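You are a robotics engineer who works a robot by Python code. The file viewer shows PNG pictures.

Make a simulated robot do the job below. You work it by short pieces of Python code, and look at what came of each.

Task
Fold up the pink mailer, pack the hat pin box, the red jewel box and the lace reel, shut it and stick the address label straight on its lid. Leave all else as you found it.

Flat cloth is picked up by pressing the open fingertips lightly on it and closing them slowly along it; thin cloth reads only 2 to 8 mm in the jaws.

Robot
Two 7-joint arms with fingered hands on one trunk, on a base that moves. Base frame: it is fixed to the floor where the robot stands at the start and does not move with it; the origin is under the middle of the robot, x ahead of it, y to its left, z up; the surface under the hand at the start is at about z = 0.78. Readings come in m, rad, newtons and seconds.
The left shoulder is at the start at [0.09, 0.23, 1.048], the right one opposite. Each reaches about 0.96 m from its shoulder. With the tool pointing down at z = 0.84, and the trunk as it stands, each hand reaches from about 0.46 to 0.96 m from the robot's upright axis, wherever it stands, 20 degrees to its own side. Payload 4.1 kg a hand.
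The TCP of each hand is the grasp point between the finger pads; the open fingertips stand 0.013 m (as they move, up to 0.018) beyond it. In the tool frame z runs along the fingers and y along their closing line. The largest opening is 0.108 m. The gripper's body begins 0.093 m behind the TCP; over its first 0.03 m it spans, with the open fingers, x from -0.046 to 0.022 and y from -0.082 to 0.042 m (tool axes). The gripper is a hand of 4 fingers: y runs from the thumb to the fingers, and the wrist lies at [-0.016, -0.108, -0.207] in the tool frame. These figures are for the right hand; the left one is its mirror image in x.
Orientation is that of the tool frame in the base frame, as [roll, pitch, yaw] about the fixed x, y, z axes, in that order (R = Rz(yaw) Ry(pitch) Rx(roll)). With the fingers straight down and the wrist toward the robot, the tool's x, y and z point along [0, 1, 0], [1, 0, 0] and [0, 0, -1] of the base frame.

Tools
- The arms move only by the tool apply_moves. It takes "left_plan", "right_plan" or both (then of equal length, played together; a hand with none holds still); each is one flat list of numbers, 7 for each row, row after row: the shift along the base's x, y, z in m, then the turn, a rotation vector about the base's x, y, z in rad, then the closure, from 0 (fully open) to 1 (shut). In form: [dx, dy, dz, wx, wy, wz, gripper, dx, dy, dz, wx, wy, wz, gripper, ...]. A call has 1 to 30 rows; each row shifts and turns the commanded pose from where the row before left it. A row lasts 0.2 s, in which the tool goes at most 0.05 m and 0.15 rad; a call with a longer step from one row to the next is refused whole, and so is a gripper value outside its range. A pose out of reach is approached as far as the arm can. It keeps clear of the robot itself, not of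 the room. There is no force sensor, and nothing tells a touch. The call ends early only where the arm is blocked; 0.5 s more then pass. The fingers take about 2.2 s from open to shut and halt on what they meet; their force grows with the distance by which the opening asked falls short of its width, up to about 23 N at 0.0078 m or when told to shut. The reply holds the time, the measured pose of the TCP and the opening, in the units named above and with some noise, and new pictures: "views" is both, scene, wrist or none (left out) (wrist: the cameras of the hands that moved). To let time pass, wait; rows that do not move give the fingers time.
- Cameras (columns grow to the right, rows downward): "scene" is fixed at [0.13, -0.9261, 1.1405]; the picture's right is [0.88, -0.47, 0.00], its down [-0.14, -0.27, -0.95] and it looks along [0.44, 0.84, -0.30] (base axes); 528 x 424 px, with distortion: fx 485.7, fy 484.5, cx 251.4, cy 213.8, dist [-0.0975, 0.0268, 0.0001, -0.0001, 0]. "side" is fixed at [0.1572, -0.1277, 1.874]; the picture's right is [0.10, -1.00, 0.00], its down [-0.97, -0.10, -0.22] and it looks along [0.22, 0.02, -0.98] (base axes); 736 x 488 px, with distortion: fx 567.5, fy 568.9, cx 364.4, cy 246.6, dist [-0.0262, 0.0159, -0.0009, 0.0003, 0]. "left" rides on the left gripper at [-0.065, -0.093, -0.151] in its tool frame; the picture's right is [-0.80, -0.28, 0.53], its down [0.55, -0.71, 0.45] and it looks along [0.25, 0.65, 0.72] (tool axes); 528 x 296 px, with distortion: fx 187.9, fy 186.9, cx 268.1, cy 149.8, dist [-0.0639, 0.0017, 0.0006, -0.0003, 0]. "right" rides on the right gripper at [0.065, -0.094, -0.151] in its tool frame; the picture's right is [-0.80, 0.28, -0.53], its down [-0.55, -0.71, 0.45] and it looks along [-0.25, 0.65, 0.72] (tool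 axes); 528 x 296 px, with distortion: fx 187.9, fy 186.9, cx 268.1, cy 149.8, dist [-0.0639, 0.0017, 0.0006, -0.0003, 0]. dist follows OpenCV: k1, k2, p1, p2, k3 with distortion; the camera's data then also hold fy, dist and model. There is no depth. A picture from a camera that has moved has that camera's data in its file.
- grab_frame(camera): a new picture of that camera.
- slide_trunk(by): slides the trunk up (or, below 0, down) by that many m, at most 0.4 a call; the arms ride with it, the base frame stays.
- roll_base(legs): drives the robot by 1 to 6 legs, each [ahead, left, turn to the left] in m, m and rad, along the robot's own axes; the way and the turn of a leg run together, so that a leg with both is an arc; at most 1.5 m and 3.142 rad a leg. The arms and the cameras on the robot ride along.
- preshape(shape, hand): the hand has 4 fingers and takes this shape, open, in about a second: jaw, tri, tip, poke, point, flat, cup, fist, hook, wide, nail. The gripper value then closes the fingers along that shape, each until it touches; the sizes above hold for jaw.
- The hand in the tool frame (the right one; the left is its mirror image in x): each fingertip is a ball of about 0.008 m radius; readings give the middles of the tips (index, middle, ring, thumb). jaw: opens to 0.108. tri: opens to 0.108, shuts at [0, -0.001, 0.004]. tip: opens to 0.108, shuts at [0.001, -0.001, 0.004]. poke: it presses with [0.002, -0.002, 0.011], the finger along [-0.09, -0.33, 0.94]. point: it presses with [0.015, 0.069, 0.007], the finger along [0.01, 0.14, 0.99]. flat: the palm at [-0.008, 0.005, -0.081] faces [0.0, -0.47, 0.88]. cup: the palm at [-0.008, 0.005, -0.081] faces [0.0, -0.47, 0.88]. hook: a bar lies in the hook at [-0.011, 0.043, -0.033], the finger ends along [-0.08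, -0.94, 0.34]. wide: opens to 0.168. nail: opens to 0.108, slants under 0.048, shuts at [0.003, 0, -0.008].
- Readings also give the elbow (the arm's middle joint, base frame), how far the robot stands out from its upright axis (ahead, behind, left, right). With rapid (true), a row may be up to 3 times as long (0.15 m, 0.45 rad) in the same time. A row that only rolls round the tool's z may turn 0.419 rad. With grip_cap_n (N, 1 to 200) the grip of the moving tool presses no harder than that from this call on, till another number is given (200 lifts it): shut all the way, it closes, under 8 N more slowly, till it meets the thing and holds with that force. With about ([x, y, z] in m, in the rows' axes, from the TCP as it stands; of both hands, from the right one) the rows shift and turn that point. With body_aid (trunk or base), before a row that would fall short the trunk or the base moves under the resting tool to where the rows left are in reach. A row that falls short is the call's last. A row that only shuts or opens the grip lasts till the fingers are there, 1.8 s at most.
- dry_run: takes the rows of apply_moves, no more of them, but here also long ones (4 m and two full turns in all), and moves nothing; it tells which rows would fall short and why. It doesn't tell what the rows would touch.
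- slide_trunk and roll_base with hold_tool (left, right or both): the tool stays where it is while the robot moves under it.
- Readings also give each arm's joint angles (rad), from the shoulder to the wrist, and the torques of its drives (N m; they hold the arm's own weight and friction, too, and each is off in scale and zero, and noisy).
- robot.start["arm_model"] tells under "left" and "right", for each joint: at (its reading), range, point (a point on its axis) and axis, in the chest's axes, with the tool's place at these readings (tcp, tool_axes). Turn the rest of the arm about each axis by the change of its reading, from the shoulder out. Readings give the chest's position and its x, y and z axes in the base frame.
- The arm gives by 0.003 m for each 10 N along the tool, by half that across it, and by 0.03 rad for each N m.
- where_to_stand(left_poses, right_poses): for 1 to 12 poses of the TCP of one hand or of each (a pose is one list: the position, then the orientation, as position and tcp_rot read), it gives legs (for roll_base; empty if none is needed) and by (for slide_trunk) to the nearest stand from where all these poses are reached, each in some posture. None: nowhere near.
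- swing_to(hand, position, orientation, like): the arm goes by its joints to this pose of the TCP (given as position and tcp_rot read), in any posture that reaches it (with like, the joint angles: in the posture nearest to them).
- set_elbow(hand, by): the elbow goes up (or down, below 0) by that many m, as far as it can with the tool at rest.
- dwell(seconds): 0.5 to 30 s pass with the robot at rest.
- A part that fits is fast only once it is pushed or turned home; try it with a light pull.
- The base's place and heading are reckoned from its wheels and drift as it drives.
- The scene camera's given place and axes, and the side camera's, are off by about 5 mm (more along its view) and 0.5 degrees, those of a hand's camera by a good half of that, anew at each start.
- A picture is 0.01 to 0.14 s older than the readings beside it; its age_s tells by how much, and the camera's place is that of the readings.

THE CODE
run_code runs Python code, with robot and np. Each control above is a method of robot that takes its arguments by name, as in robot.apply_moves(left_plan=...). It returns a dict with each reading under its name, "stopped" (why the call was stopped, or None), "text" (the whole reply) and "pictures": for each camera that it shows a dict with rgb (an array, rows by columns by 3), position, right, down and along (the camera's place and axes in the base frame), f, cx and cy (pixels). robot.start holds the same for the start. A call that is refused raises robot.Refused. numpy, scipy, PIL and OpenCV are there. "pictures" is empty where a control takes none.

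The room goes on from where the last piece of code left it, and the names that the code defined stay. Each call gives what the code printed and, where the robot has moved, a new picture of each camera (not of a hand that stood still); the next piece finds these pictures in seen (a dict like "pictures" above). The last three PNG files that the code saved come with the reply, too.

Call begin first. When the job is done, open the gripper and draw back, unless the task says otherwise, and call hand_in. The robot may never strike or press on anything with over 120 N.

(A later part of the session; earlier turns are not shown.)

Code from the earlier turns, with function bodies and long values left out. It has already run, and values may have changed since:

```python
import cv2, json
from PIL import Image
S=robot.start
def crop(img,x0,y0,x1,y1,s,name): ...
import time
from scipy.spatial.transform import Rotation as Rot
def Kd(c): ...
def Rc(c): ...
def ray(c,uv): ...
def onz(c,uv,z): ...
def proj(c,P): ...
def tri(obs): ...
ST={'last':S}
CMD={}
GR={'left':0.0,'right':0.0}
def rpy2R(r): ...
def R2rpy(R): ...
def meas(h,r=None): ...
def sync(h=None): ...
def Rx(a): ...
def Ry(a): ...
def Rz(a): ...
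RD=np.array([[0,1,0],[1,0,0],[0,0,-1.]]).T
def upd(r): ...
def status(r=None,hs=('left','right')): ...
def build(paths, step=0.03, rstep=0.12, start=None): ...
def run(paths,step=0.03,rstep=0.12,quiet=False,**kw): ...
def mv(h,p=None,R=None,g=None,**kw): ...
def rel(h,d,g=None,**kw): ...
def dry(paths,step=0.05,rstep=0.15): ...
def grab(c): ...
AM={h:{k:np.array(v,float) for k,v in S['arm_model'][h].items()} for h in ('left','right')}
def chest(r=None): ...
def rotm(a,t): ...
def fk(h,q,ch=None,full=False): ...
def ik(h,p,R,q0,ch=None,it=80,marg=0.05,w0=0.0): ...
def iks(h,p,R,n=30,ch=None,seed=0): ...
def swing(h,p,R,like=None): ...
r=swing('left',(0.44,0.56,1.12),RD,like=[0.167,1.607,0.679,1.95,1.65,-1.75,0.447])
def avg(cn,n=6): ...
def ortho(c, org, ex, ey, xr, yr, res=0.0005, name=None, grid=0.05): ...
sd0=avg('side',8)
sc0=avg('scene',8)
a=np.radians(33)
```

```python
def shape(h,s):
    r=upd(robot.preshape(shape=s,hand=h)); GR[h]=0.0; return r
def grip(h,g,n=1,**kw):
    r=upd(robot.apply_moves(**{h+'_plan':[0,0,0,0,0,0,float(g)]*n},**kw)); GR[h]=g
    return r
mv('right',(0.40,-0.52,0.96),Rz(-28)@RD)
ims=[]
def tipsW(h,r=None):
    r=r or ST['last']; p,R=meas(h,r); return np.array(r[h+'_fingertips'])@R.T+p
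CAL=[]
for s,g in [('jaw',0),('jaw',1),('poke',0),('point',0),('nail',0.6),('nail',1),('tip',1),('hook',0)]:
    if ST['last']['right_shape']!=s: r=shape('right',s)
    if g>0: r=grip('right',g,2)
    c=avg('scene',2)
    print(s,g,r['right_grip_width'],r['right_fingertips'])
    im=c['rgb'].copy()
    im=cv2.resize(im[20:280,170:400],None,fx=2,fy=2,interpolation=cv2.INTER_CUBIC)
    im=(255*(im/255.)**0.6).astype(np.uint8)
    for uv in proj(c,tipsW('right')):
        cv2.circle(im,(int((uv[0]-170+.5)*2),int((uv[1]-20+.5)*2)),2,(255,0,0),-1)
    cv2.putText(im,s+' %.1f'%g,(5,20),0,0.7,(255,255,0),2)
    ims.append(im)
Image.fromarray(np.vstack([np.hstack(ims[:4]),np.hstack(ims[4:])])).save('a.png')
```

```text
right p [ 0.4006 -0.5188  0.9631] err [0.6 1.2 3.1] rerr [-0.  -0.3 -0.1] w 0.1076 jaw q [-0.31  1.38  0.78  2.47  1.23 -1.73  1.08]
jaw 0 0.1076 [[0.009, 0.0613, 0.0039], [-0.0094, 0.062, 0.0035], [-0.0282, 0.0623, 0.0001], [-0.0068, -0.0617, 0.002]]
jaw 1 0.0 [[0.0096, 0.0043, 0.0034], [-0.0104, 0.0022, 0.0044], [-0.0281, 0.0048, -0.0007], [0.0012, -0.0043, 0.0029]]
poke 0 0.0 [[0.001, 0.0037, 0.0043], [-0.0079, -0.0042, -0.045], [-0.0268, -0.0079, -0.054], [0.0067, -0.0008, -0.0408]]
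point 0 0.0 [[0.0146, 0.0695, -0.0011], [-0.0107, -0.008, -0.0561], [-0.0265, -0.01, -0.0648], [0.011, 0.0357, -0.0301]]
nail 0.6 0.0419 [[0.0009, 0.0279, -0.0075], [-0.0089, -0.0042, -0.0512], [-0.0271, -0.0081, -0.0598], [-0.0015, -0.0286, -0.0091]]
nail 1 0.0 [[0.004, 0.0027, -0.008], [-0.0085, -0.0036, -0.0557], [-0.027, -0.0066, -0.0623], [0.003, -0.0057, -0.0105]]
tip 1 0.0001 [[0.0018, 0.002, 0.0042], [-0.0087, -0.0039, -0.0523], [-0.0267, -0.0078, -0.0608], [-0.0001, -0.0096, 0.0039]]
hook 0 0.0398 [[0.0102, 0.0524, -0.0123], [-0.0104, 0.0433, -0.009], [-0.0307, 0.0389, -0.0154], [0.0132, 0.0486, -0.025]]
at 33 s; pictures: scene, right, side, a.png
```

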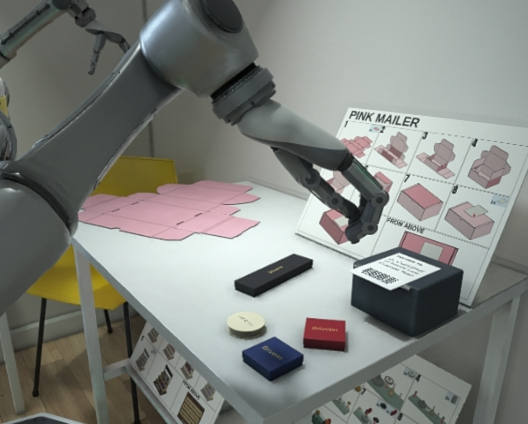

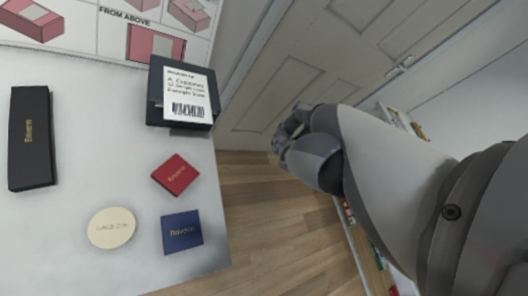

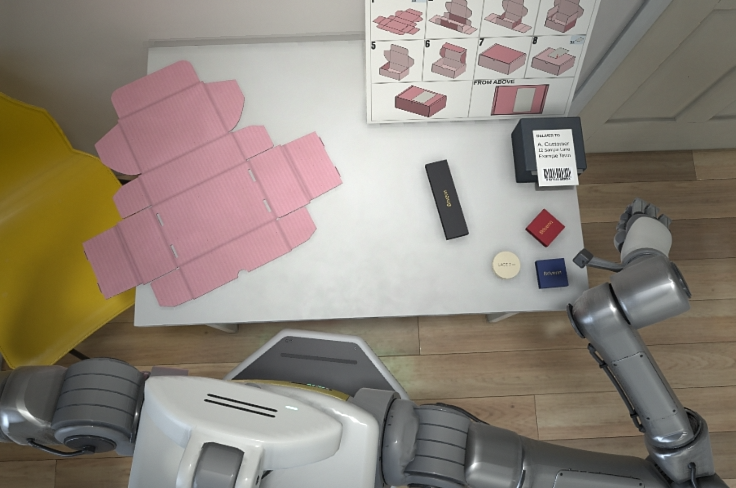

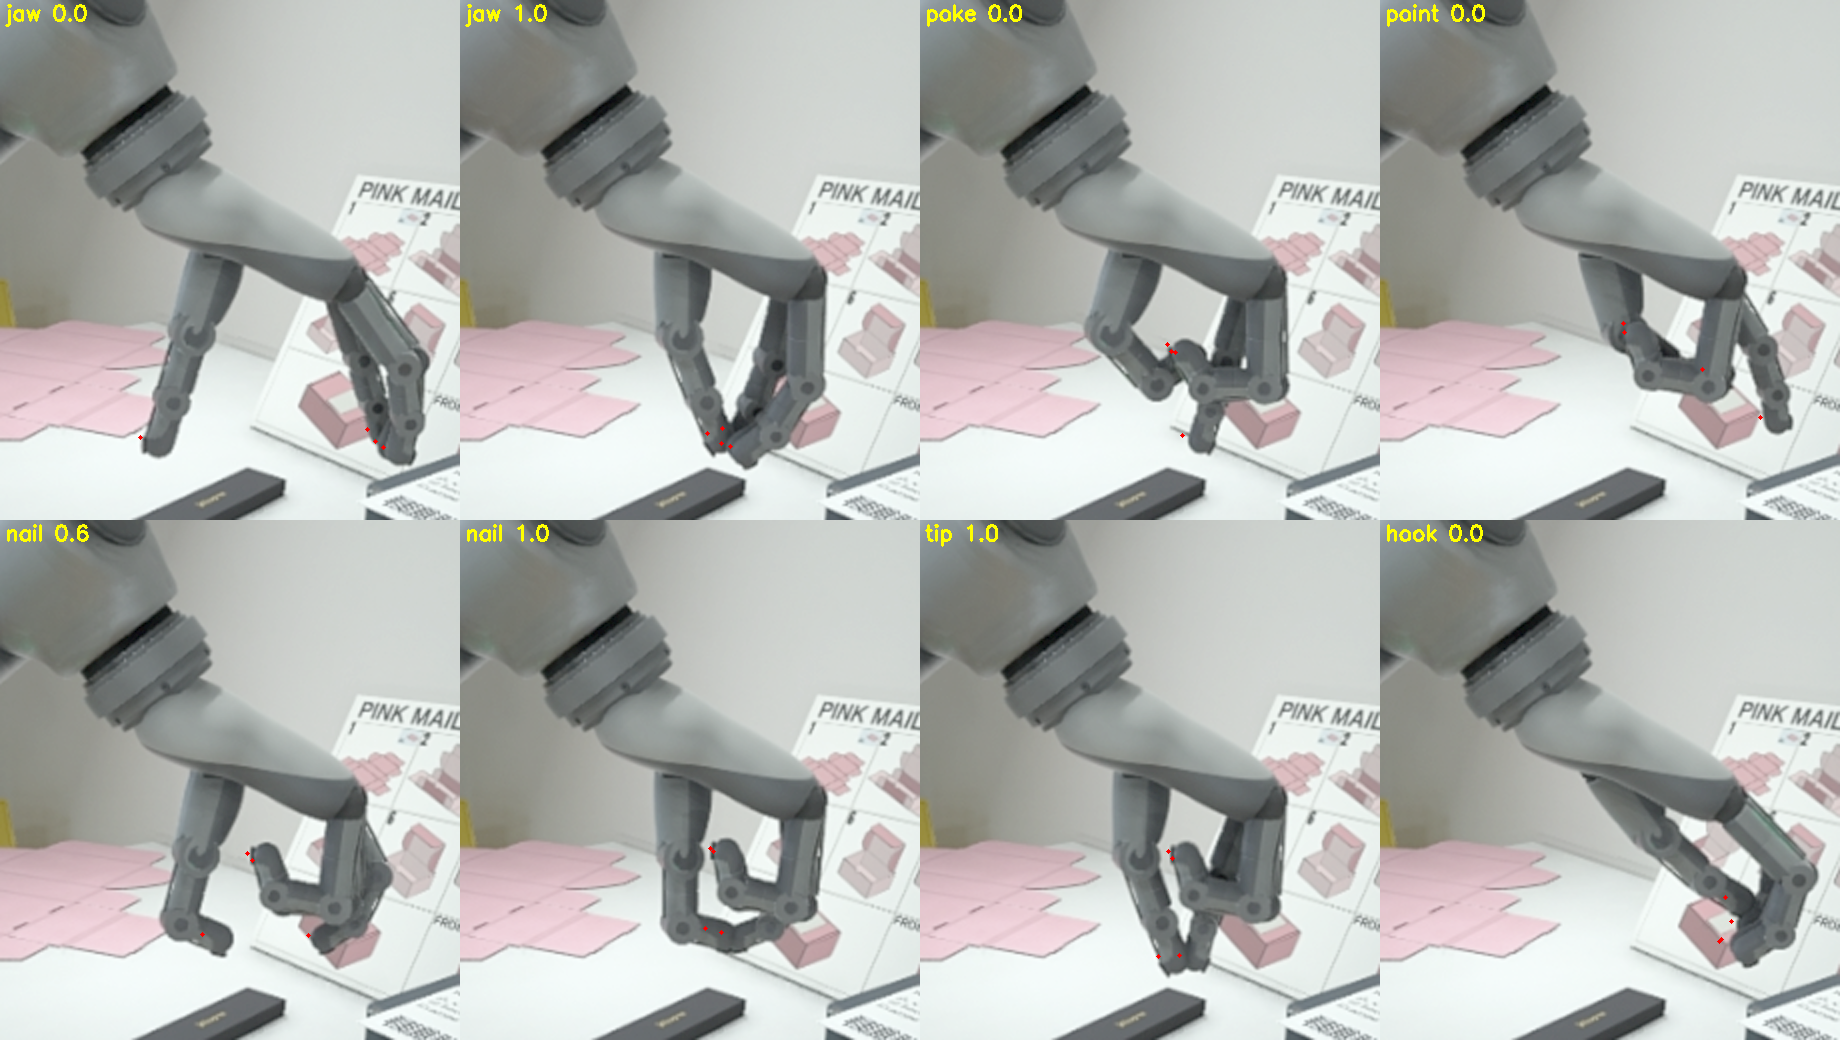

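```python
ims=[]
mv('right',(0.36,-0.53,0.98),Rz(-28)@RD)
for s,g in [('flat',0),('flat',0.4),('cup',0),('wide',0)]:
    if ST['last']['right_shape']!=s: r=shape('right',s)
    if g>0: r=grip('right',g,2)
    c=avg('scene',2)
    print(s,g,r['right_grip_width'],r['right_fingertips'])
    im=c['rgb'].copy()
    im=cv2.resize(im[20:280,170:430],None,fx=1.7,fy=1.7,interpolation=cv2.INTER_CUBIC)
    im=(255*(im/255.)**0.6).astype(np.uint8)
    cv2.putText(im,s+' %.1f'%g,(5,20),0,0.7,(255,255,0),2)
    ims.append(im)
Image.fromarray(np.hstack(ims)).save('a.png')
shape('right','jaw')
dry({'right':[((0.3,-0.62,1.1),Rz(-130)@RD)]})
dry({'left':[((0.3,0.62,1.15),Rz(120)@RD)]})
```

```text
right p [ 0.359  -0.5272  0.9812] err [-1.   2.8  1.2] rerr [-0.2  0.  -0. ] w 0.0397 hook q [-0.46  1.37  1.06  2.49  1.36 -1.78  1.03]
flat 0 0.1038 [[0.0128, 0.1032, -0.0241], [-0.0104, 0.1097, -0.016], [-0.0356, 0.1007, -0.0202], [0.0133, 0.0515, -0.0271]]
flat 0.4 0.0 [[0.0118, 0.1048, -0.0259], [-0.011, 0.1146, -0.0205], [-0.0351, 0.1052, -0.0262], [0.0144, 0.053, -0.0291]]
cup 0 0.0599 [[0.0198, 0.1069, -0.0305], [-0.0102, 0.1155, -0.023], [-0.0398, 0.1071, -0.0282], [0.0101, 0.0384, -0.0148]]
wide 0 0.1614 [[0.009, 0.0927, -0.0202], [-0.0104, 0.0947, -0.0179], [-0.0277, 0.0928, -0.0207], [-0.0103, -0.0859, -0.0129]]
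right hand would fall short: row 7, 8, 9, 10, 11, 12 (row 7: joint 1, 6 at its end (1 is at the shoulder); short by 0.013 m and 0.14 rad; another posture of the arm reaches the last pose; with body_aid the robot looks for a place from which the rows are in reach)
right fingertips at the last pose, as now bent (base frame): [[0.264, -0.674, 1.098], [0.248, -0.664, 1.098], [0.235, -0.653, 1.103], [0.332, -0.566, 1.099]]
every row is in reach
left fingertips at the last pose, as now bent (base frame): [[0.277, 0.678, 1.145], [0.26, 0.669, 1.145], [0.245, 0.66, 1.149], [0.324, 0.564, 1.147]]
at 43 s; pictures: scene, right, side, a.png
```

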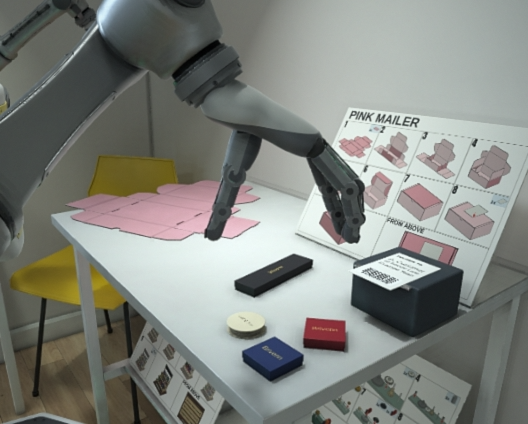

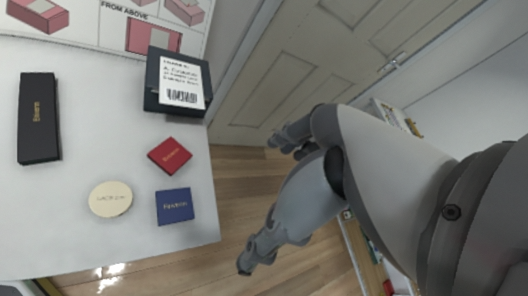

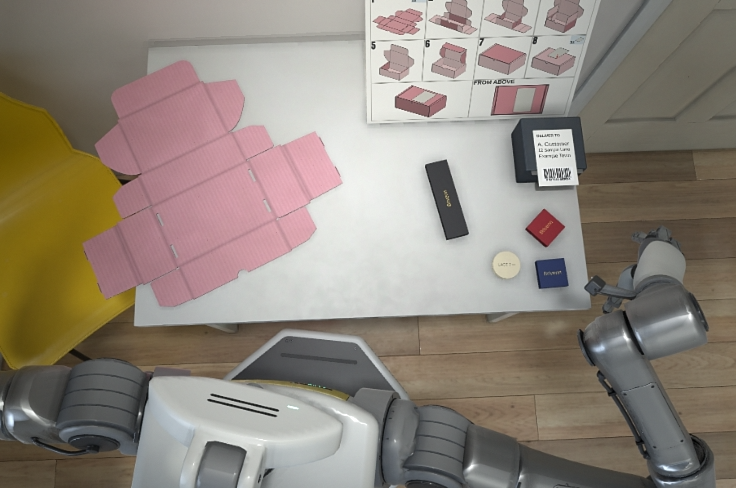

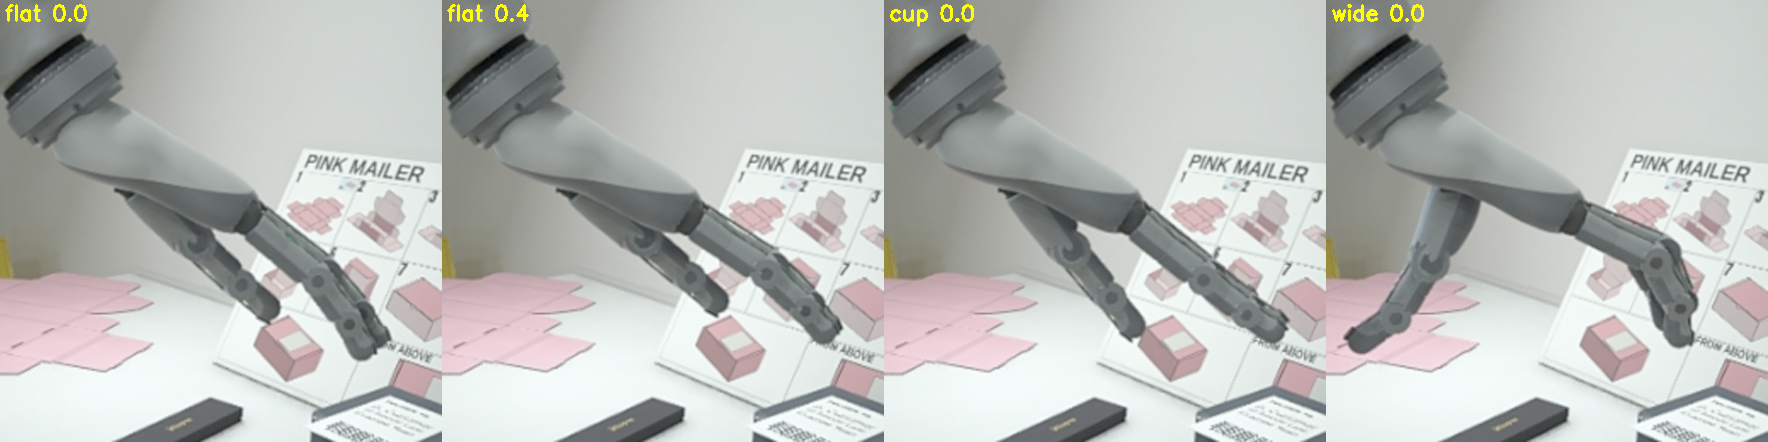

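```python
def shape(h,s):
    r=upd(robot.preshape(shape=s,hand=h)); GR[h]=0.0
    return upd(robot.dwell(seconds=0.8))
views=[]
mv('left',(0.35,0.62,1.2),Rz(60)@RD); views.append(grab('left'))
mv('left',(0.25,0.66,1.2),Rz(130)@RD); views.append(grab('left'))
ims=[(255*(v['rgb']/255.)**0.6).astype(np.uint8) for v in views]
Image.fromarray(cv2.resize(np.hstack(ims),None,fx=1.6,fy=1.6)).save('a.png')
for v in views: print(v['position'],v['along'],v['right'])
```

```text
left p [0.3514 0.6196 1.2011] err [ 1.4 -0.4  1.1] rerr [ 0.1 -0.1  0.1] w 0.1076 jaw q [ 1.5   2.08 -0.74  1.94  1.54 -2.    1.18]
left p [0.2492 0.6601 1.2028] err [-0.8  0.1  2.8] rerr [ 0.1  0.3 -0. ] w 0.1076 jaw q [ 0.52  2.55 -0.42  1.77  1.9  -2.01  2.03]
[0.3604 0.5066 1.3515] [ 0.1116  0.6877 -0.7173] [ 0.552  -0.6431 -0.5307]
[0.3617 0.6294 1.3522] [-0.6104  0.3392 -0.7158] [ 0.7916  0.2942 -0.5355]
at 48 s; pictures: scene, right, left, side, a.png
```

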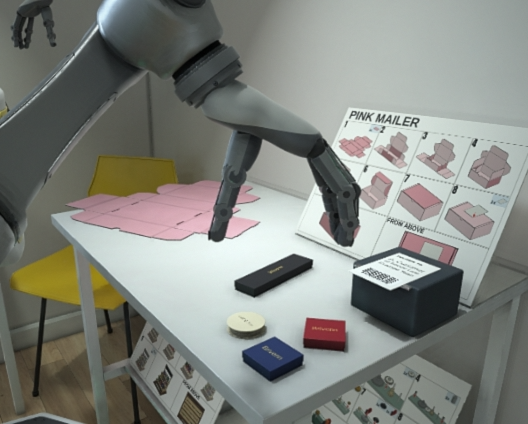

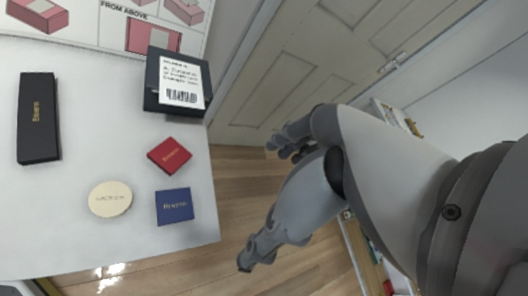

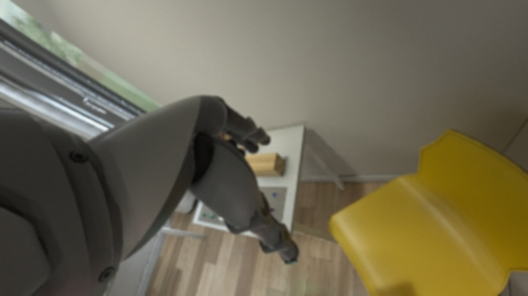

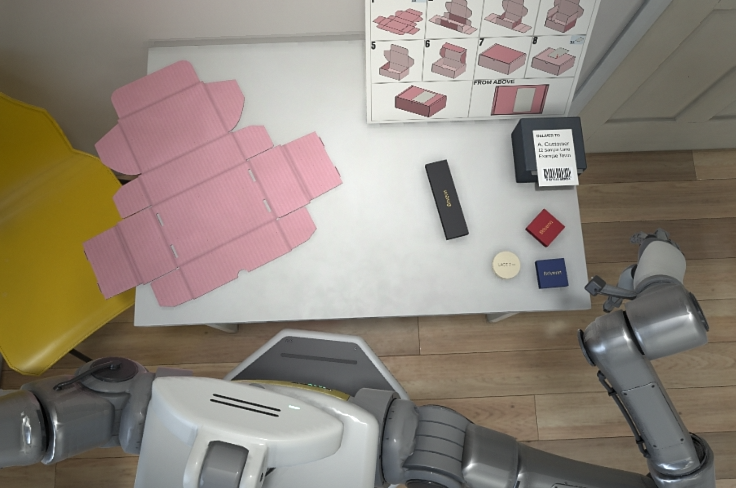

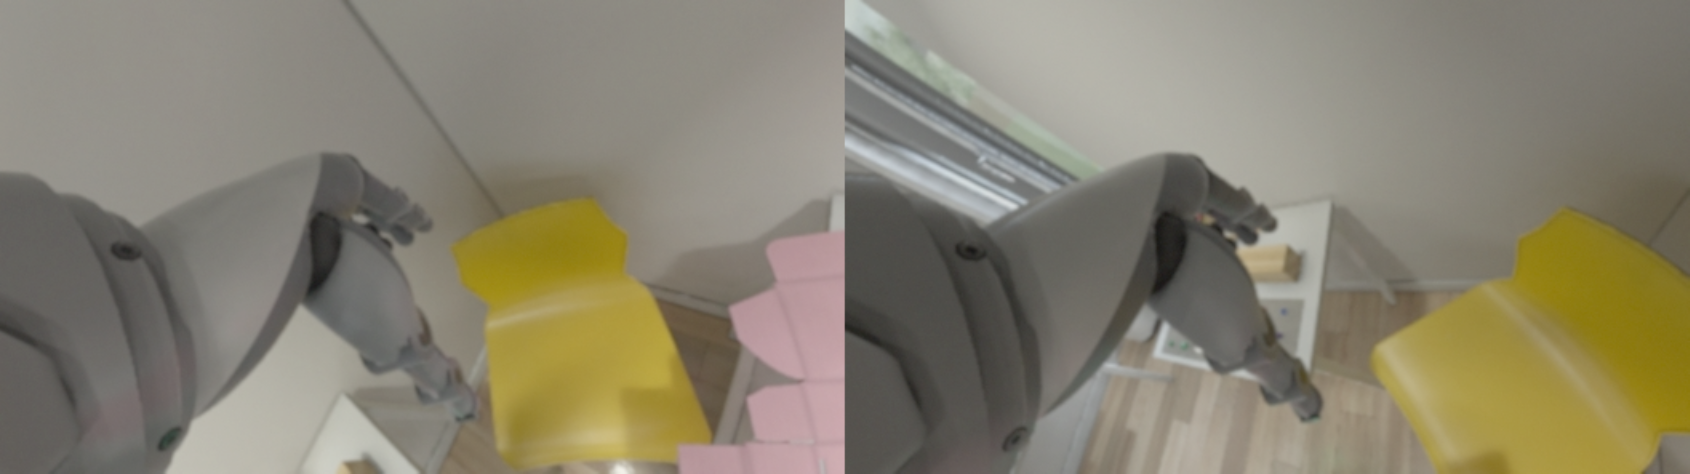

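```python
v0,v1=views
def P0(u,v): return ((u+.5)/1.6-.5,(v+.5)/1.6-.5)
def P1(u,v): return ((u+.5)/1.6-.5-528,(v+.5)/1.6-.5)
print('back top L',tri([(v0,P0(455,245)),(v1,P1(1567,209)),(sc0,(98,156))]))
print('back top R',tri([(v0,P0(592,198)),(sc0,(173,160))]))
print('desk corner',tri([(v0,P0(346,395)),(v1,P1(1331,199))]))
print('desk near corner',onz(v1,[P1(1310,385),P1(1155,358),P1(1331,199)],0.75))
print('seat',onz(sd0,[(12,365),(135,300),(120,200)],0.47), onz(v0,[P0(500,462),P0(712,440),P0(488,325),P0(650,285)],0.47))
print('chair leg',onz(sc0,[(35,396)],0),onz(sd0,[(90,361)],0))
print('base',onz(sd0,[(228,378),(287,329),(362,334),(407,392)],0.25))
print('floor',onz(v1,[P1(1100,470),P1(1120,365),P1(1390,297)],0))
```

```text
back top L (array([0.4624, 0.9668, 0.7923]), [array([-1.4,  0.3]), array([1.2, 1.3]), array([0.3, 0.1])])
back top R (array([0.6798, 0.7301, 0.7954]), [array([ 0.7, -1.1]), array([-1. ,  0.5])])
desk corner (array([-0.0583,  1.1021,  0.6597]), [array([-0.8,  0.5]), array([0.8, 0.3])])
desk near corner [[ 0.0612  0.5902  0.75  ]
 [-0.4519  0.506   0.75  ]
 [-0.0078  1.0421  0.75  ]]
seat [[0.0942 0.7316 0.47  ]
 [0.2821 0.46   0.47  ]
 [0.5347 0.548  0.47  ]] [[0.0717 0.7051 0.47  ]
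 [0.4018 0.3779 0.47  ]
 [0.3453 0.9373 0.47  ]
 [0.659  0.6129 0.47  ]]
chair leg [[0.1008 0.6896 0.    ]] [[0.1123 0.7667 0.    ]]
base [[ 0.1124  0.2513  0.25  ]
 [ 0.264   0.1042  0.25  ]
 [ 0.2714 -0.1095  0.25  ]
 [ 0.1249 -0.2499  0.25  ]]
floor [[-1.5714 -0.4066  0.    ]
 [-1.8309  0.1971  0.    ]
 [-0.0337  1.0061  0.    ]]
at 48 s; pictures: none, as the robot has not moved
```

```python
def best(h,p,R,ch,n=8):
    o=iks(h,p,R,n,ch)
    o=[x for x in o if x[1][5]<0 and (x[2][1]-ch[0][1])*(1 if h=='left' else -1)>0.15]
    return round(o[0][0],2) if o else -1
TIPF={'right':np.array([-0.011,0.1146,-0.0205]),'left':np.array([0.011,0.1146,-0.0205])}
for bx in (-0.04,-0.12):
  for dz in (1.04,1.2,1.35):
    ch=(np.array([bx,0.15,dz]),Rz(8))
    out=[]
    for h,yaw,tip in [('left',-82,(0.35,0.42,0.76)),('left',-82,(0.6,0.45,0.76)),('left',-82,(0.5,0.3,0.85)),('left',8,(0.5,0.2,0.79)),('left',8,(0.35,0.2,0.79)),('right',98,(0.45,0.25,0.79)),('right',98,(0.6,0.3,0.79)),('right',8,(0.45,0.2,0.79)),('right',98,(0.45,-0.15,0.79)),('right',8,(0.75,0.2,0.79))]:
        R=Rz(yaw)@RD; out.append(best(h,np.array(tip)-R@TIPF[h],R,ch))
    print(bx,dz,out)
```

```text
-0.04 1.04 [-1, np.float64(0.06), -1, -1, -1, np.float64(0.06), np.float64(0.09), -1, -1, -1]
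-0.04 1.2 [-1, np.float64(0.07), np.float64(0.09), -1, -1, np.float64(0.05), np.float64(0.07), -1, -1, -1]
-0.04 1.35 [np.float64(0.17), -1, np.float64(0.09), -1, -1, np.float64(0.11), -1, -1, np.float64(0.19), -1]
-0.12 1.04 [np.float64(0.05), np.float64(0.05), -1, -1, -1, np.float64(0.1), np.float64(0.05), -1, np.float64(0.11), -1]
-0.12 1.2 [np.float64(0.14), -1, np.float64(0.08), -1, -1, np.float64(0.14), -1, -1, np.float64(0.2), -1]
-0.12 1.35 [np.float64(0.26), -1, np.float64(0.09), -1, -1, np.float64(0.09), -1, -1, np.float64(0.39), -1]
at 48 s; pictures: none, as the robot has not moved
```

```python
from scipy.optimize import least_squares
def ikopt(h,p,R,q0,ch=None,wq=0.02):
    m=AM[h]; ch=ch or chest(); lo,hi=m['range'].T; mid=(lo+hi)/2; hw=(hi-lo)/2
    def f(q):
        pp,RR,P,A=fk(h,q,ch,True)
        mg=np.minimum(q-lo,hi-q)
        return np.r_[pp-p,0.3*Rot.from_matrix(RR@R.T).as_rotvec(),wq*np.maximum(0,0.7-mg)**2]
    def jac(q):
        pp,RR,P,A=fk(h,q,ch,True)
        mg=np.minimum(q-lo,hi-q); sg=np.where(q-lo<hi-q,1,-1)
        return np.r_[np.cross(A,pp-P).T,0.3*A.T,np.diag(-2*wq*np.maximum(0,0.7-mg)*sg)]
    s=least_squares(f,np.clip(q0,lo+1e-3,hi-1e-3),jac,bounds=(lo,hi),max_nfev=40)
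    q,e=ik(h,p,R,s.x,ch,it=10,marg=0.0)
    return q,e,np.minimum(q-lo,hi-q).min()
SEEDS=[[0.3,1.2,0.3,1.8,1.5,-1.3,0.5],[1.2,1.0,-0.7,1.6,1.5,-1.3,0.5],[1.0,0.5,0,1.5,0.5,-1.0,-1.0],[1.2,1.0,-0.7,1.6,-1.5,1.3,-2],[1.0,0.5,0,1.5,-1,1.0,1.5],[1.0,0.6,-0.5,1.5,0,1.0,-1],[1.0,0.6,-0.5,1.5,0,-1.0,1.5]]
def sols(h,p,R,ch=None):
    out=[]
    for s in SEEDS:
        q,e,mg=ikopt(h,np.array(p,float),R,np.array(s,float),ch)
        if e<1e-3: out.append((round(float(mg),2),q.round(2),fk(h,q,ch,True)[2][3].round(2)))
    out.sort(key=lambda o:-o[0]); return out
tests=[('left',-82,(0.35,0.42,0.76)),('left',-82,(0.6,0.45,0.76)),('left',-82,(0.5,0.3,0.85)),('left',8,(0.5,0.2,0.79)),('left',8,(0.35,0.2,0.79)),('right',98,(0.45,0.25,0.79)),('right',98,(0.6,0.3,0.79)),('right',8,(0.45,0.2,0.79)),('right',98,(0.45,-0.15,0.79)),('right',8,(0.75,0.2,0.79))]
t0=time.time()
for bx,dz in ((-0.06,1.04),(-0.06,1.22)):
    ch=(np.array([bx,0.15,dz]),Rz(8)); print(bx,dz)
    for h,yaw,tip in tests:
        R=Rz(yaw)@RD; o=sols(h,np.array(tip)-R@TIPF[h],R,ch)
        a=[x for x in o if x[1][5]<0][:1]; b=[x for x in o if x[1][5]>0][:1]
        print(h,yaw,tip,*[(x[0],x[1].tolist()) for x in a+b])
print(time.time()-t0)
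```

```text
-0.06 1.04
left -82 (0.35, 0.42, 0.76) (0.28, [0.19, 1.19, -0.17, 2.23, 1.76, -1.36, -0.82]) (0.67, [0.29, 1.31, -0.45, 1.84, -1.24, 1.23, 1.9])
left -82 (0.6, 0.45, 0.76) (0.7, [1.19, 1.04, -1.21, 1.25, 2.16, -1.2, -1.28]) (0.79, [1.22, 1.01, -1.54, 0.92, -0.66, 1.21, 1.43])
left -82 (0.5, 0.3, 0.85) (0.52, [0.88, 1.01, -0.62, 1.99, 1.75, -1.35, -0.54]) (0.7, [0.94, 1.03, -0.78, 1.59, -1.28, 1.31, 2.2])
left 8 (0.5, 0.2, 0.79) (0.11, [1.78, 0.47, -1.91, 2.4, 0.81, -1.46, 2.47]) (0.45, [1.99, 0.38, -1.85, 2.07, -2.05, 1.22, -0.88])
left 8 (0.35, 0.2, 0.79) (0.0, [-0.24, -0.4, -1.2, 2.36, -1.01, -1.95, 0.33]) (0.14, [2.22, 0.06, -1.82, 2.37, -1.97, 1.29, -0.29])
right 98 (0.45, 0.25, 0.79) (0.34, [0.71, 0.74, -0.61, 2.18, 1.4, -1.43, -0.31]) (0.55, [0.77, 0.76, -0.63, 1.77, -1.63, 1.37, 2.45])
right 98 (0.6, 0.3, 0.79) (0.86, [1.16, 0.71, -1.0, 1.56, 1.7, -1.15, -0.63]) (0.74, [1.09, 0.63, -0.88, 1.13, -1.42, 1.27, 2.1])
right 8 (0.45, 0.2, 0.79) (0.01, [0.08, -0.39, -0.81, 2.31, -0.75, -2.0, 0.29]) (0.22, [2.2, 0.3, -2.03, 2.29, -2.11, 1.09, -0.52])
right 98 (0.45, -0.15, 0.79) (0.69, [0.24, 1.55, -0.31, 1.82, 2.18, -1.32, -1.34]) (0.79, [0.55, 1.65, -0.98, 1.53, -0.73, 1.22, 1.3])
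right 8 (0.75, 0.2, 0.79) (0.68, [1.27, 0.69, -1.37, 1.81, 0.73, -1.33, 1.5]) (0.7, [1.44, 0.71, -1.38, 1.49, -2.16, 1.16, -1.9])
-0.06 1.22
left -82 (0.35, 0.42, 0.76) (0.54, [0.06, 0.87, -0.29, 1.97, 1.42, -1.36, -1.1]) (0.91, [0.2, 1.07, -0.6, 1.57, -1.4, 1.1, 1.64])
left -82 (0.6, 0.45, 0.76) (0.73, [0.88, 0.7, -0.83, 0.88, 1.78, -1.28, -1.5]) (0.52, [1.1, 0.72, -1.98, 0.55, -0.16, 1.12, 1.04])
left -82 (0.5, 0.3, 0.85) (0.67, [0.58, 0.78, -0.61, 1.85, 1.44, -1.32, -0.76]) (0.82, [0.68, 0.85, -0.78, 1.43, -1.47, 1.18, 1.97])
left 8 (0.5, 0.2, 0.79) (0.43, [1.3, 0.35, -2.03, 2.08, 0.41, -1.51, 2.37]) (0.48, [1.63, 0.16, -2.03, 1.85, -2.39, 1.25, -0.76])
left 8 (0.35, 0.2, 0.79) (0.4, [-0.29, 0.01, -1.14, 2.12, -0.77, -1.55, 0.84]) (0.35, [1.56, -0.05, -2.04, 2.12, -2.41, 1.6, -0.41])
right 98 (0.45, 0.25, 0.79) (0.59, [0.43, 0.53, -0.64, 1.93, 1.11, -1.35, -0.66]) (0.83, [0.65, 0.73, -0.92, 1.54, -1.64, 1.01, 2.17])
right 98 (0.6, 0.3, 0.79) (0.99, [1.09, 0.59, -1.31, 1.3, 1.79, -0.84, -0.9]) (0.82, [0.96, 0.49, -1.08, 0.85, -1.31, 1.03, 1.79])
right 8 (0.45, 0.2, 0.79) (0.43, [-0.06, 0.05, -0.94, 2.08, -0.52, -1.58, 0.8]) (0.39, [1.63, 0.18, -2.11, 2.06, -2.48, 1.35, -0.56])
right 98 (0.45, -0.15, 0.79) (0.78, [0.39, 1.37, -0.79, 1.62, 2.09, -1.07, -1.58]) (1.02, [0.62, 1.41, -1.38, 1.32, -0.61, 0.98, 1.01])
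right 8 (0.75, 0.2, 0.79) (0.81, [0.86, 0.46, -1.22, 1.49, 0.34, -1.19, 1.33]) (0.64, [1.47, 0.47, -1.91, 1.25, -2.22, 0.75, -1.56])
7.622060537338257
at 48 s; pictures: none, as the robot has not moved
```

```python
mv('left',(0.38,0.55,1.1),Rz(40)@RD,quiet=True)
mv('left',(0.42,0.5,1.02),Rz(-10)@RD)
r=upd(robot.slide_trunk(by=0.22)); sync(); status()
r=upd(robot.roll_base(legs=[[-0.08,0.0,0.0],[0,0.14,0],[0,0,0.14]])); sync(); print(r['text'])
```

```text
left p [0.4201 0.498  1.0206] err [ 0.1 -2.   0.6] rerr [ 0.1 -0.1 -0. ] w 0.1076 jaw q [ 1.31  2.27 -1.04  2.27  1.97 -0.98  0.24]
left p [0.4213 0.4983 1.2402] err [0. 0. 0.] rerr [0. 0. 0.] w 0.1076 jaw q [ 1.33  2.27 -1.06  2.27  1.96 -0.99  0.24]
right p [ 0.3594 -0.5281  1.1999] err [0. 0. 0.] rerr [0. 0. 0.] w 0.1043 jaw q [-0.45  1.39  1.07  2.48  1.39 -1.79  1.03]
time: 59.3
left_position: [0.2699, 0.6894, 1.2403]
left_tcp_rot: [3.139, -0.001, 1.527]
left_grip_width: 0.1076
left_shape: jaw
left_fingertips: [[-0.0092, 0.0614, 0.0043], [0.0101, 0.0626, 0.0042], [0.0276, 0.0621, 0.0003], [0.0074, -0.0612, 0.0015]]
left_joint angles: [1.328, 2.269, -1.056, 2.271, 1.965, -0.99, 0.243]
left_joint torques: [3.23, 4.02, 4.56, -1.69, -0.93, 0.92, -0.21]
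left_elbow: [-0.1786, 0.7, 1.4057]
right_position: [0.3431, -0.3371, 1.2001]
right_tcp_rot: [-3.139, 0.006, 1.212]
right_grip_width: 0.1043
right_shape: jaw
right_fingertips: [[0.0089, 0.0608, 0.0041], [-0.0095, 0.0627, 0.0041], [-0.0271, 0.0615, -0.0009], [-0.0075, -0.0612, 0.0018]]
right_joint angles: [-0.452, 1.389, 1.073, 2.475, 1.389, -1.791, 1.028]
right_joint torques: [3.56, 16.3, 6.48, -2.37, -1.49, 0.25, 0.15]
right_elbow: [0.0059, -0.4727, 1.2066]
trunk travel left (down, up): [-0.745, 0.195]
robot x, y, heading: [-0.0792, 0.1411, 0.13]
stands out: [0.504, 0.289, 0.65, 0.689]
chest position: [-0.0808, 0.1408, 1.2374]
chest axes: [[0.9914, 0.131, -0.0013], [-0.131, 0.9914, -0.0004], [0.0012, 0.0006, 1.0]]
at 59 s; pictures: scene, right, left, side
```

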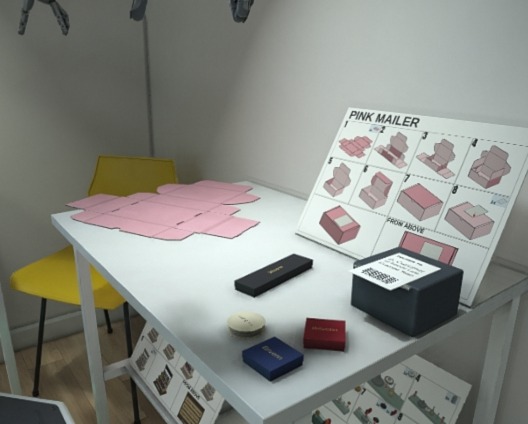

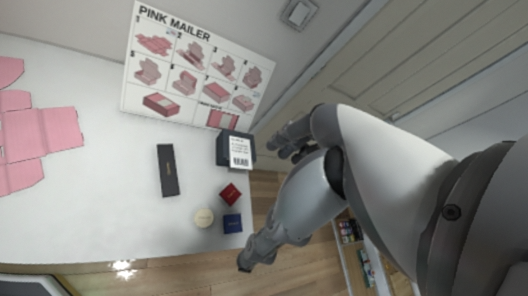

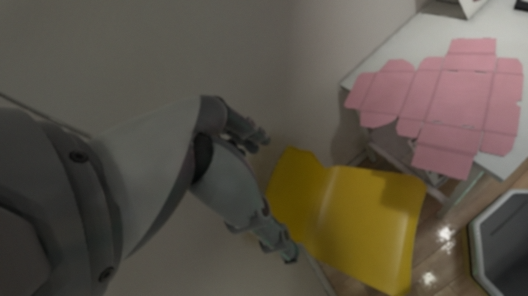

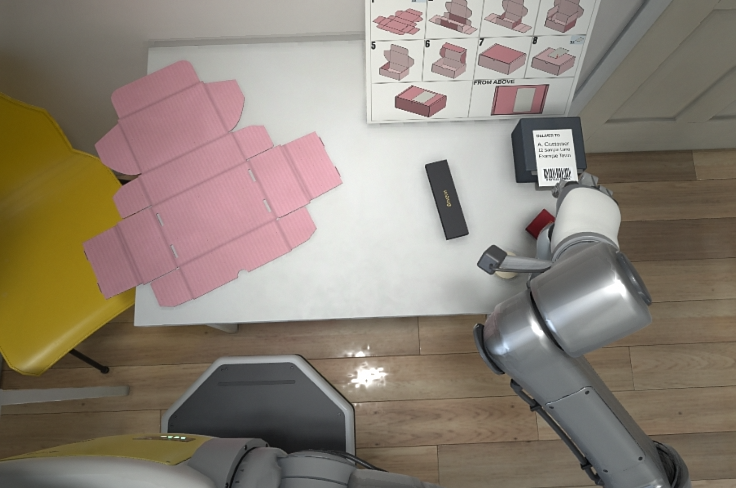

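```python
def shot(h,n=3):
    r=upd(robot.dwell(seconds=0.5))
    c=avg(h,n); c['tool']=meas(h,r); c['hand']=h; return c
WV=[]
def RY(y,pitch=0): return Rz(y)@Ry(pitch)@RD
for p,R in [((0.35,0.56,1.1),RY(-30)),((0.45,0.5,1.0),RY(-60)),((0.55,0.42,0.98),RY(-82)),((0.40,0.40,0.95),RY(-20)),((0.36,0.33,0.97),RY(10,15))]:
    ok=mv('left',p,R)
    if not ok: break
    WV.append(shot('left'))
mv('left',(0.40,0.56,1.05),RY(-50))
for p,R in [((0.40,-0.2,1.1),RY(20)),((0.45,-0.05,1.0),RY(60)),((0.55,0.05,0.98),RY(98)),((0.42,0.05,0.95),RY(30)),((0.38,0.1,0.97),RY(0,15))]:
    ok=mv('right',p,R)
    if not ok: break
    WV.append(shot('right'))
mv('right',(0.42,-0.2,1.05),RY(60))
Image.fromarray(np.vstack([np.hstack([v['rgb'] for v in WV[i:i+3]]+[np.zeros((296,528,3),np.uint8)]*(3-len(WV[i:i+3]))) for i in range(0,len(WV),3)])).save('a.png')
```

```text
left p [0.3493 0.5569 1.0985] err [-0.7 -3.1 -1.5] rerr [ 0.3  0.1 -0.1] w 0.1076 jaw q [ 1.16  1.91 -1.17  2.43  1.65 -0.7   0.21]
left p [0.4491 0.5009 0.9996] err [-0.9  0.9 -0.4] rerr [-0.1  0.2  0.2] w 0.1076 jaw q [ 1.16  1.45 -1.23  2.06  1.87 -0.78 -0.45]
left p [0.5507 0.4174 0.9803] err [ 0.7 -2.6  0.3] rerr [0. 0. 0.] w 0.1076 jaw q [ 1.24  1.02 -1.18  1.59  2.02 -1.07 -0.88]
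left p [0.3982 0.3997 0.949 ] err [-1.8 -0.3 -1. ] rerr [-0.1 -0.1  0.1] w 0.1076 jaw q [ 0.87  1.27 -1.26  2.44  0.57 -1.02  1.12]
left p [0.3593 0.3298 0.968 ] err [-0.7 -0.2 -2. ] rerr [ 0.2 -0.2 -0.1] w 0.1076 jaw q [ 0.93  0.9  -1.07  2.52  0.88 -1.8   1.67]
left p [0.4006 0.5601 1.0481] err [ 0.6  0.1 -1.9] rerr [-0.1 -0.1 -0.4] w 0.1076 jaw q [ 0.4   1.26 -0.12  2.14  1.65 -1.31 -0.26]
right p [ 0.368  -0.2775  1.1585] err [-32.  -77.5  58.5] rerr [ -0.2   0.1 -22.6] w 0.1043 jaw q [-1.14  1.55  1.33  2.52  1.36 -1.19  0.94]
right p [ 0.4185 -0.1258  1.0582] err [-31.5 -75.8  58.2] rerr [ -0.2   0.4 -22.7] w 0.1043 jaw q [-1.03  1.96  0.82  2.47  1.18 -0.6   0.7 ]
right p [ 0.5204 -0.0272  1.0372] err [-29.6 -77.2  57.2] rerr [ -0.3   0.1 -22.8] w 0.1043 jaw q [-1.16  2.51  1.02  1.89  2.44 -0.52 -0.75]
right p [ 0.4872 -0.0276  1.0297] err [ 67.2 -77.6  79.7] rerr [-0.1  0.3 27.9] w 0.1043 jaw q [-0.87  2.55  0.53  2.21  1.55 -0.07  0.37]
right p [0.4456 0.0218 1.0517] err [ 65.6 -78.2  81.7] rerr [ 6.9  0.5 26.3] w 0.1043 jaw q [-0.94  2.56  0.82  2.3   1.4  -0.55  1.22]
right p [ 0.4841 -0.2801  1.1295] err [ 64.1 -80.1  79.5] rerr [-0.  -0.  27.8] w 0.1043 jaw q [-0.96  2.14  0.88  1.54  2.67 -1.27 -1.41]
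at 86 s; pictures: scene, right, left, side, a.png
```

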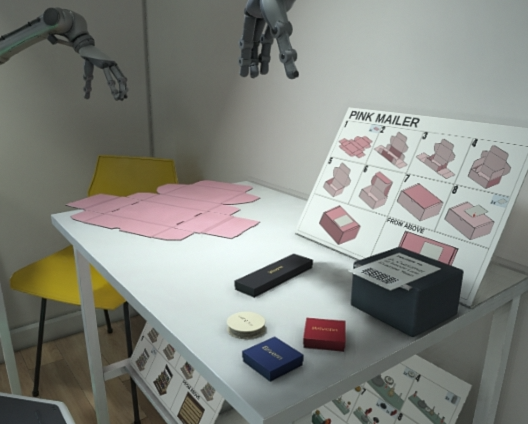

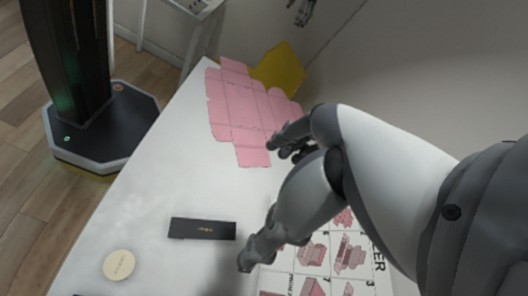

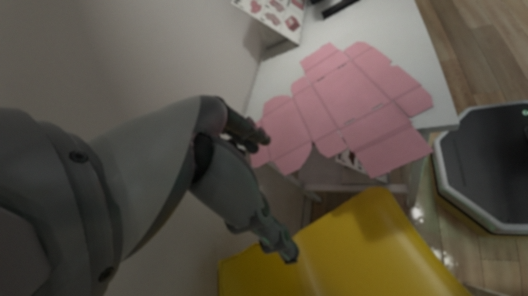

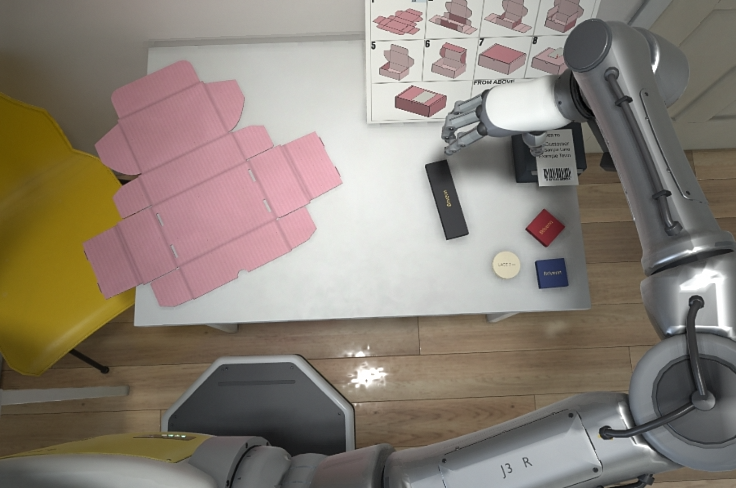

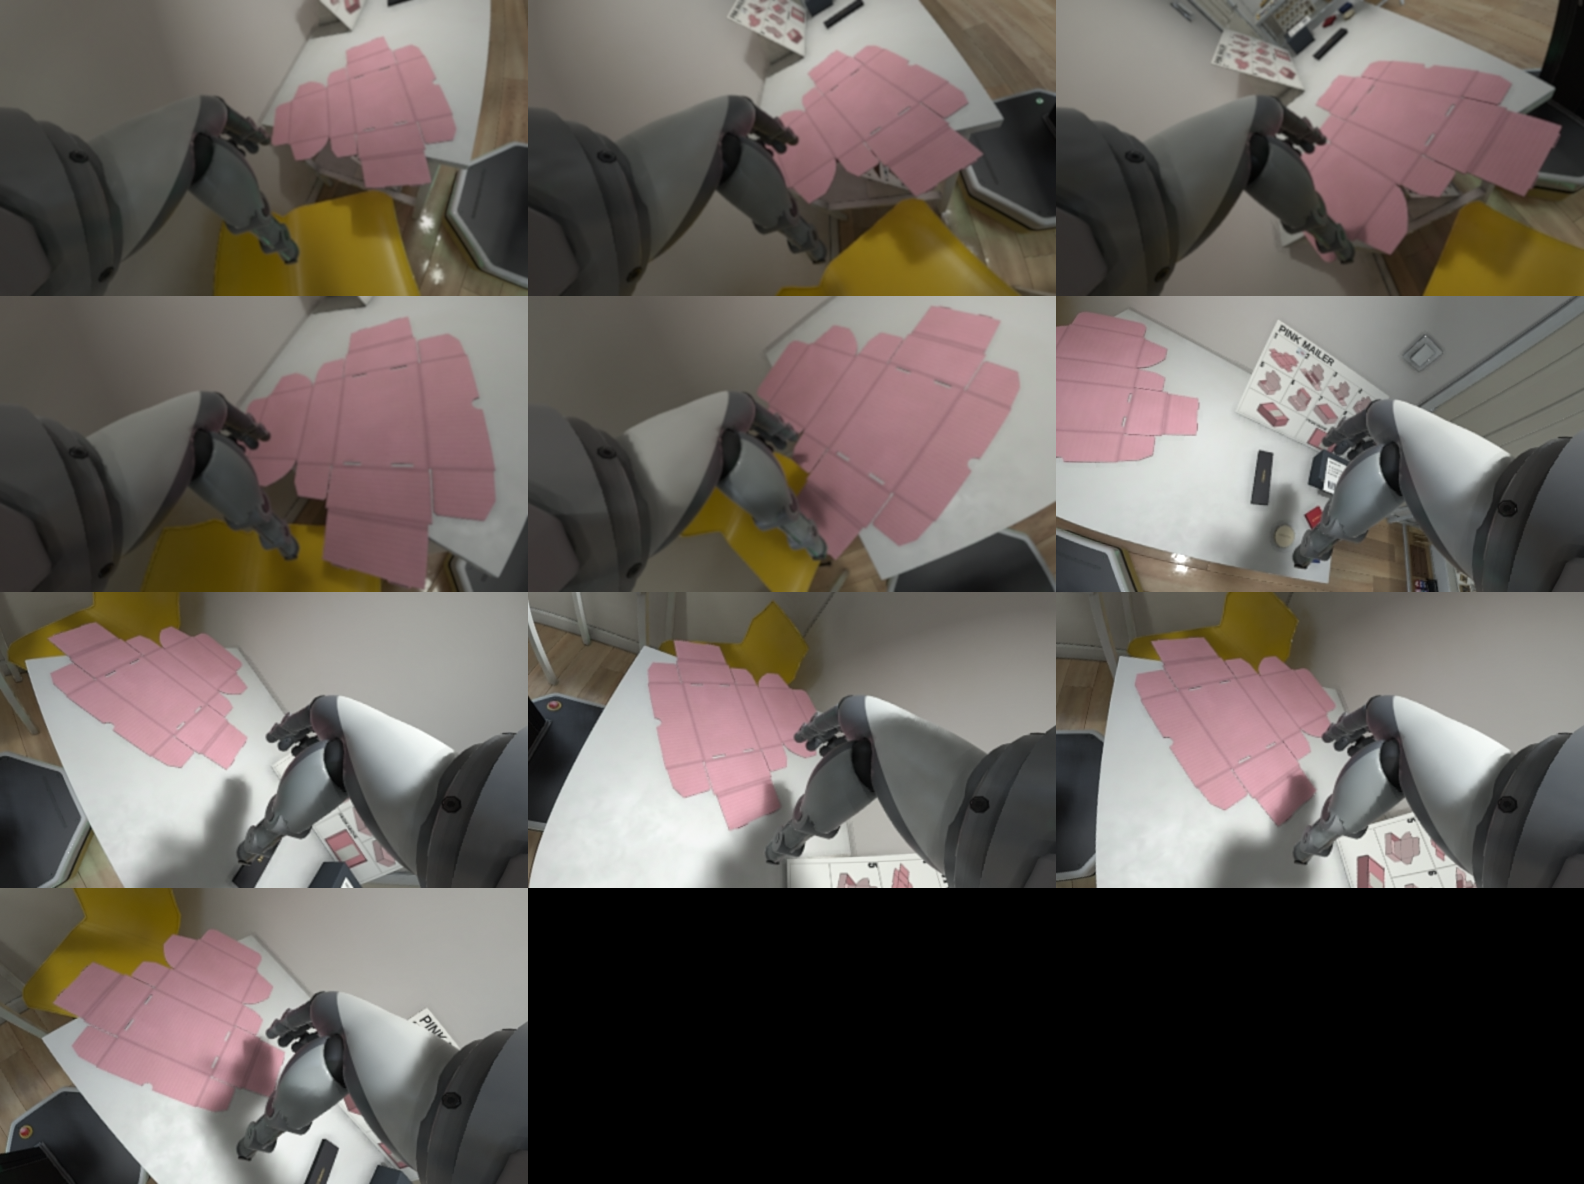

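```python
class Abort(Exception): pass
def run(paths,step=0.03,rstep=0.12,quiet=False,tol=0.012,check=True,**kw):
    rows,poses=build(paths,step,rstep)
    hs=list(rows); N=len(rows[hs[0]])
    for a in range(0,N,30):
        args={h+'_plan':[float(x) for row in rows[h][a:a+30] for x in row] for h in hs}
        if check:
            d=robot.dry_run(**args)
            if 'fall short' in d['text']: raise Abort('DRY (chunk %d): '%a+d['text'][:700])
        r=upd(robot.apply_moves(**args,**kw))
        b=min(N,a+30)-1
        for h in hs:
            CMD[h]=(poses[h][b][0],poses[h][b][1]); GR[h]=float(min(1,max(0,poses[h][b][2])))
        bad=r.get('stopped')
        extra=[k for k in r if k not in S and k!='pictures']
        if extra: print({k:r[k] for k in extra})
        for h in hs:
            p,R=meas(h,r)
            if np.linalg.norm(p-CMD[h][0])>tol or Rot.from_matrix(R@CMD[h][1].T).magnitude()>0.07: bad=bad or 'off target'
        if bad:
            print(r['text'][:300]); status(r,hs)
            for h in hs: sync(h)
            raise Abort(str(bad))
    if not quiet: status(r,hs)
    return True
def q_(h): return np.array(ST['last'][h+'_joint angles'])
def jpath(h,q1):
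    q0=q_(h)
    for t in np.linspace(0,1,6):
        p,R,P,A=fk(h,q0+(np.array(q1)-q0)*t,None,True); print('%.1f'%t,'tcp',p.round(2),'wrist',P[5].round(2),'elbow',P[3].round(2))
sync()
o=sols('right',(0.42,-0.1,1.05),RY(80))
for x in o: print(x)
o=[x for x in o if x[1][5]<0][0]
jpath('right',o[1])
qr=o[1]
```

```text
(0.59, array([ 0.43,  1.38, -0.33,  1.93, -1.24,  1.22,  2.37]), array([ 0.18, -0.43,  1.19]))
(0.28, array([-0.81,  2.29,  0.32,  2.  , -0.21,  0.57,  1.53]), array([ 0.18, -0.37,  1.44]))
(0.2, array([ 0.35,  1.34, -0.11,  2.31,  1.8 , -1.27, -0.37]), array([ 0.17, -0.43,  1.17]))
(0.2, array([ 0.35,  1.34, -0.11,  2.31,  1.8 , -1.27, -0.37]), array([ 0.17, -0.43,  1.17]))
(0.2, array([ 0.35,  1.34, -0.11,  2.31,  1.8 , -1.27, -0.37]), array([ 0.17, -0.43,  1.17]))
(0.2, array([ 0.35,  1.34, -0.11,  2.31,  1.8 , -1.27, -0.37]), array([ 0.17, -0.43,  1.17]))
0.0 tcp [ 0.48 -0.28  1.13] wrist [ 0.49 -0.39  1.34] elbow [ 0.16 -0.4   1.41]
0.2 tcp [ 0.44 -0.31  1.12] wrist [ 0.45 -0.41  1.34] elbow [ 0.11 -0.43  1.39]
0.4 tcp [ 0.42 -0.31  1.1 ] wrist [ 0.42 -0.41  1.31] elbow [ 0.08 -0.45  1.34]
0.6 tcp [ 0.41 -0.27  1.07] wrist [ 0.41 -0.37  1.28] elbow [ 0.08 -0.46  1.28]
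0.8 tcp [ 0.42 -0.2   1.05] wrist [ 0.42 -0.3   1.26] elbow [ 0.11 -0.46  1.22]
1.0 tcp [ 0.42 -0.1   1.05] wrist [ 0.42 -0.21  1.26] elbow [ 0.17 -0.43  1.17]
at 86 s; pictures: none, as the robot has not moved
```

```python
swing('right',(0.42,-0.1,1.05),RY(80),like=qr)
for p,R in [((0.5,0.08,0.94),RY(90)),((0.42,0.08,0.93),RY(50))]:
    mv('right',p,R); WV.append(shot('right'))
mv('right',(0.42,-0.2,1.03),RY(80))
sd0=avg('side',6); sc0=avg('scene',6)
from skimage import measure
```

```text
right p [ 0.42   -0.1008  1.0503] err [ 0.  -0.8  0.3] rerr [-0.3  0.1  0.1] w 0.1043 jaw q [ 0.35  1.35 -0.12  2.32  1.8  -1.26 -0.36]
{"right joints allow a turn about the tool's z of": [1.745, -2.967]}
right p [0.4986 0.084  0.9392] err [-1.4  4.  -0.8] rerr [-0.2  0.1 -0. ] w 0.1043 jaw q [ 0.72  0.82 -0.65  2.02  1.4  -1.3  -0.38]
{"right joints allow a turn about the tool's z of": [0.873, -4.189]}
right p [0.4206 0.0804 0.9291] err [ 0.6  0.4 -0.9] rerr [-0.1 -0.   0. ] w 0.1043 jaw q [ 0.45  0.77 -0.7   2.43  0.67 -1.44  0.51]
{"right joints allow a turn about the tool's z of": [1.222, -2.793]}
right p [ 0.4212 -0.202   1.0255] err [ 1.2 -2.  -4.5] rerr [0.3 0.  0.2] w 0.1043 jaw q [ 0.04  1.44  0.12  2.15  1.96 -1.27 -0.7 ]
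Traceback (most recent call last):
  File "code16", line 7, in <module>
    from skimage import measure
ModuleNotFoundError: No module named 'skimage'
at 98 s; pictures: scene, right, side
```

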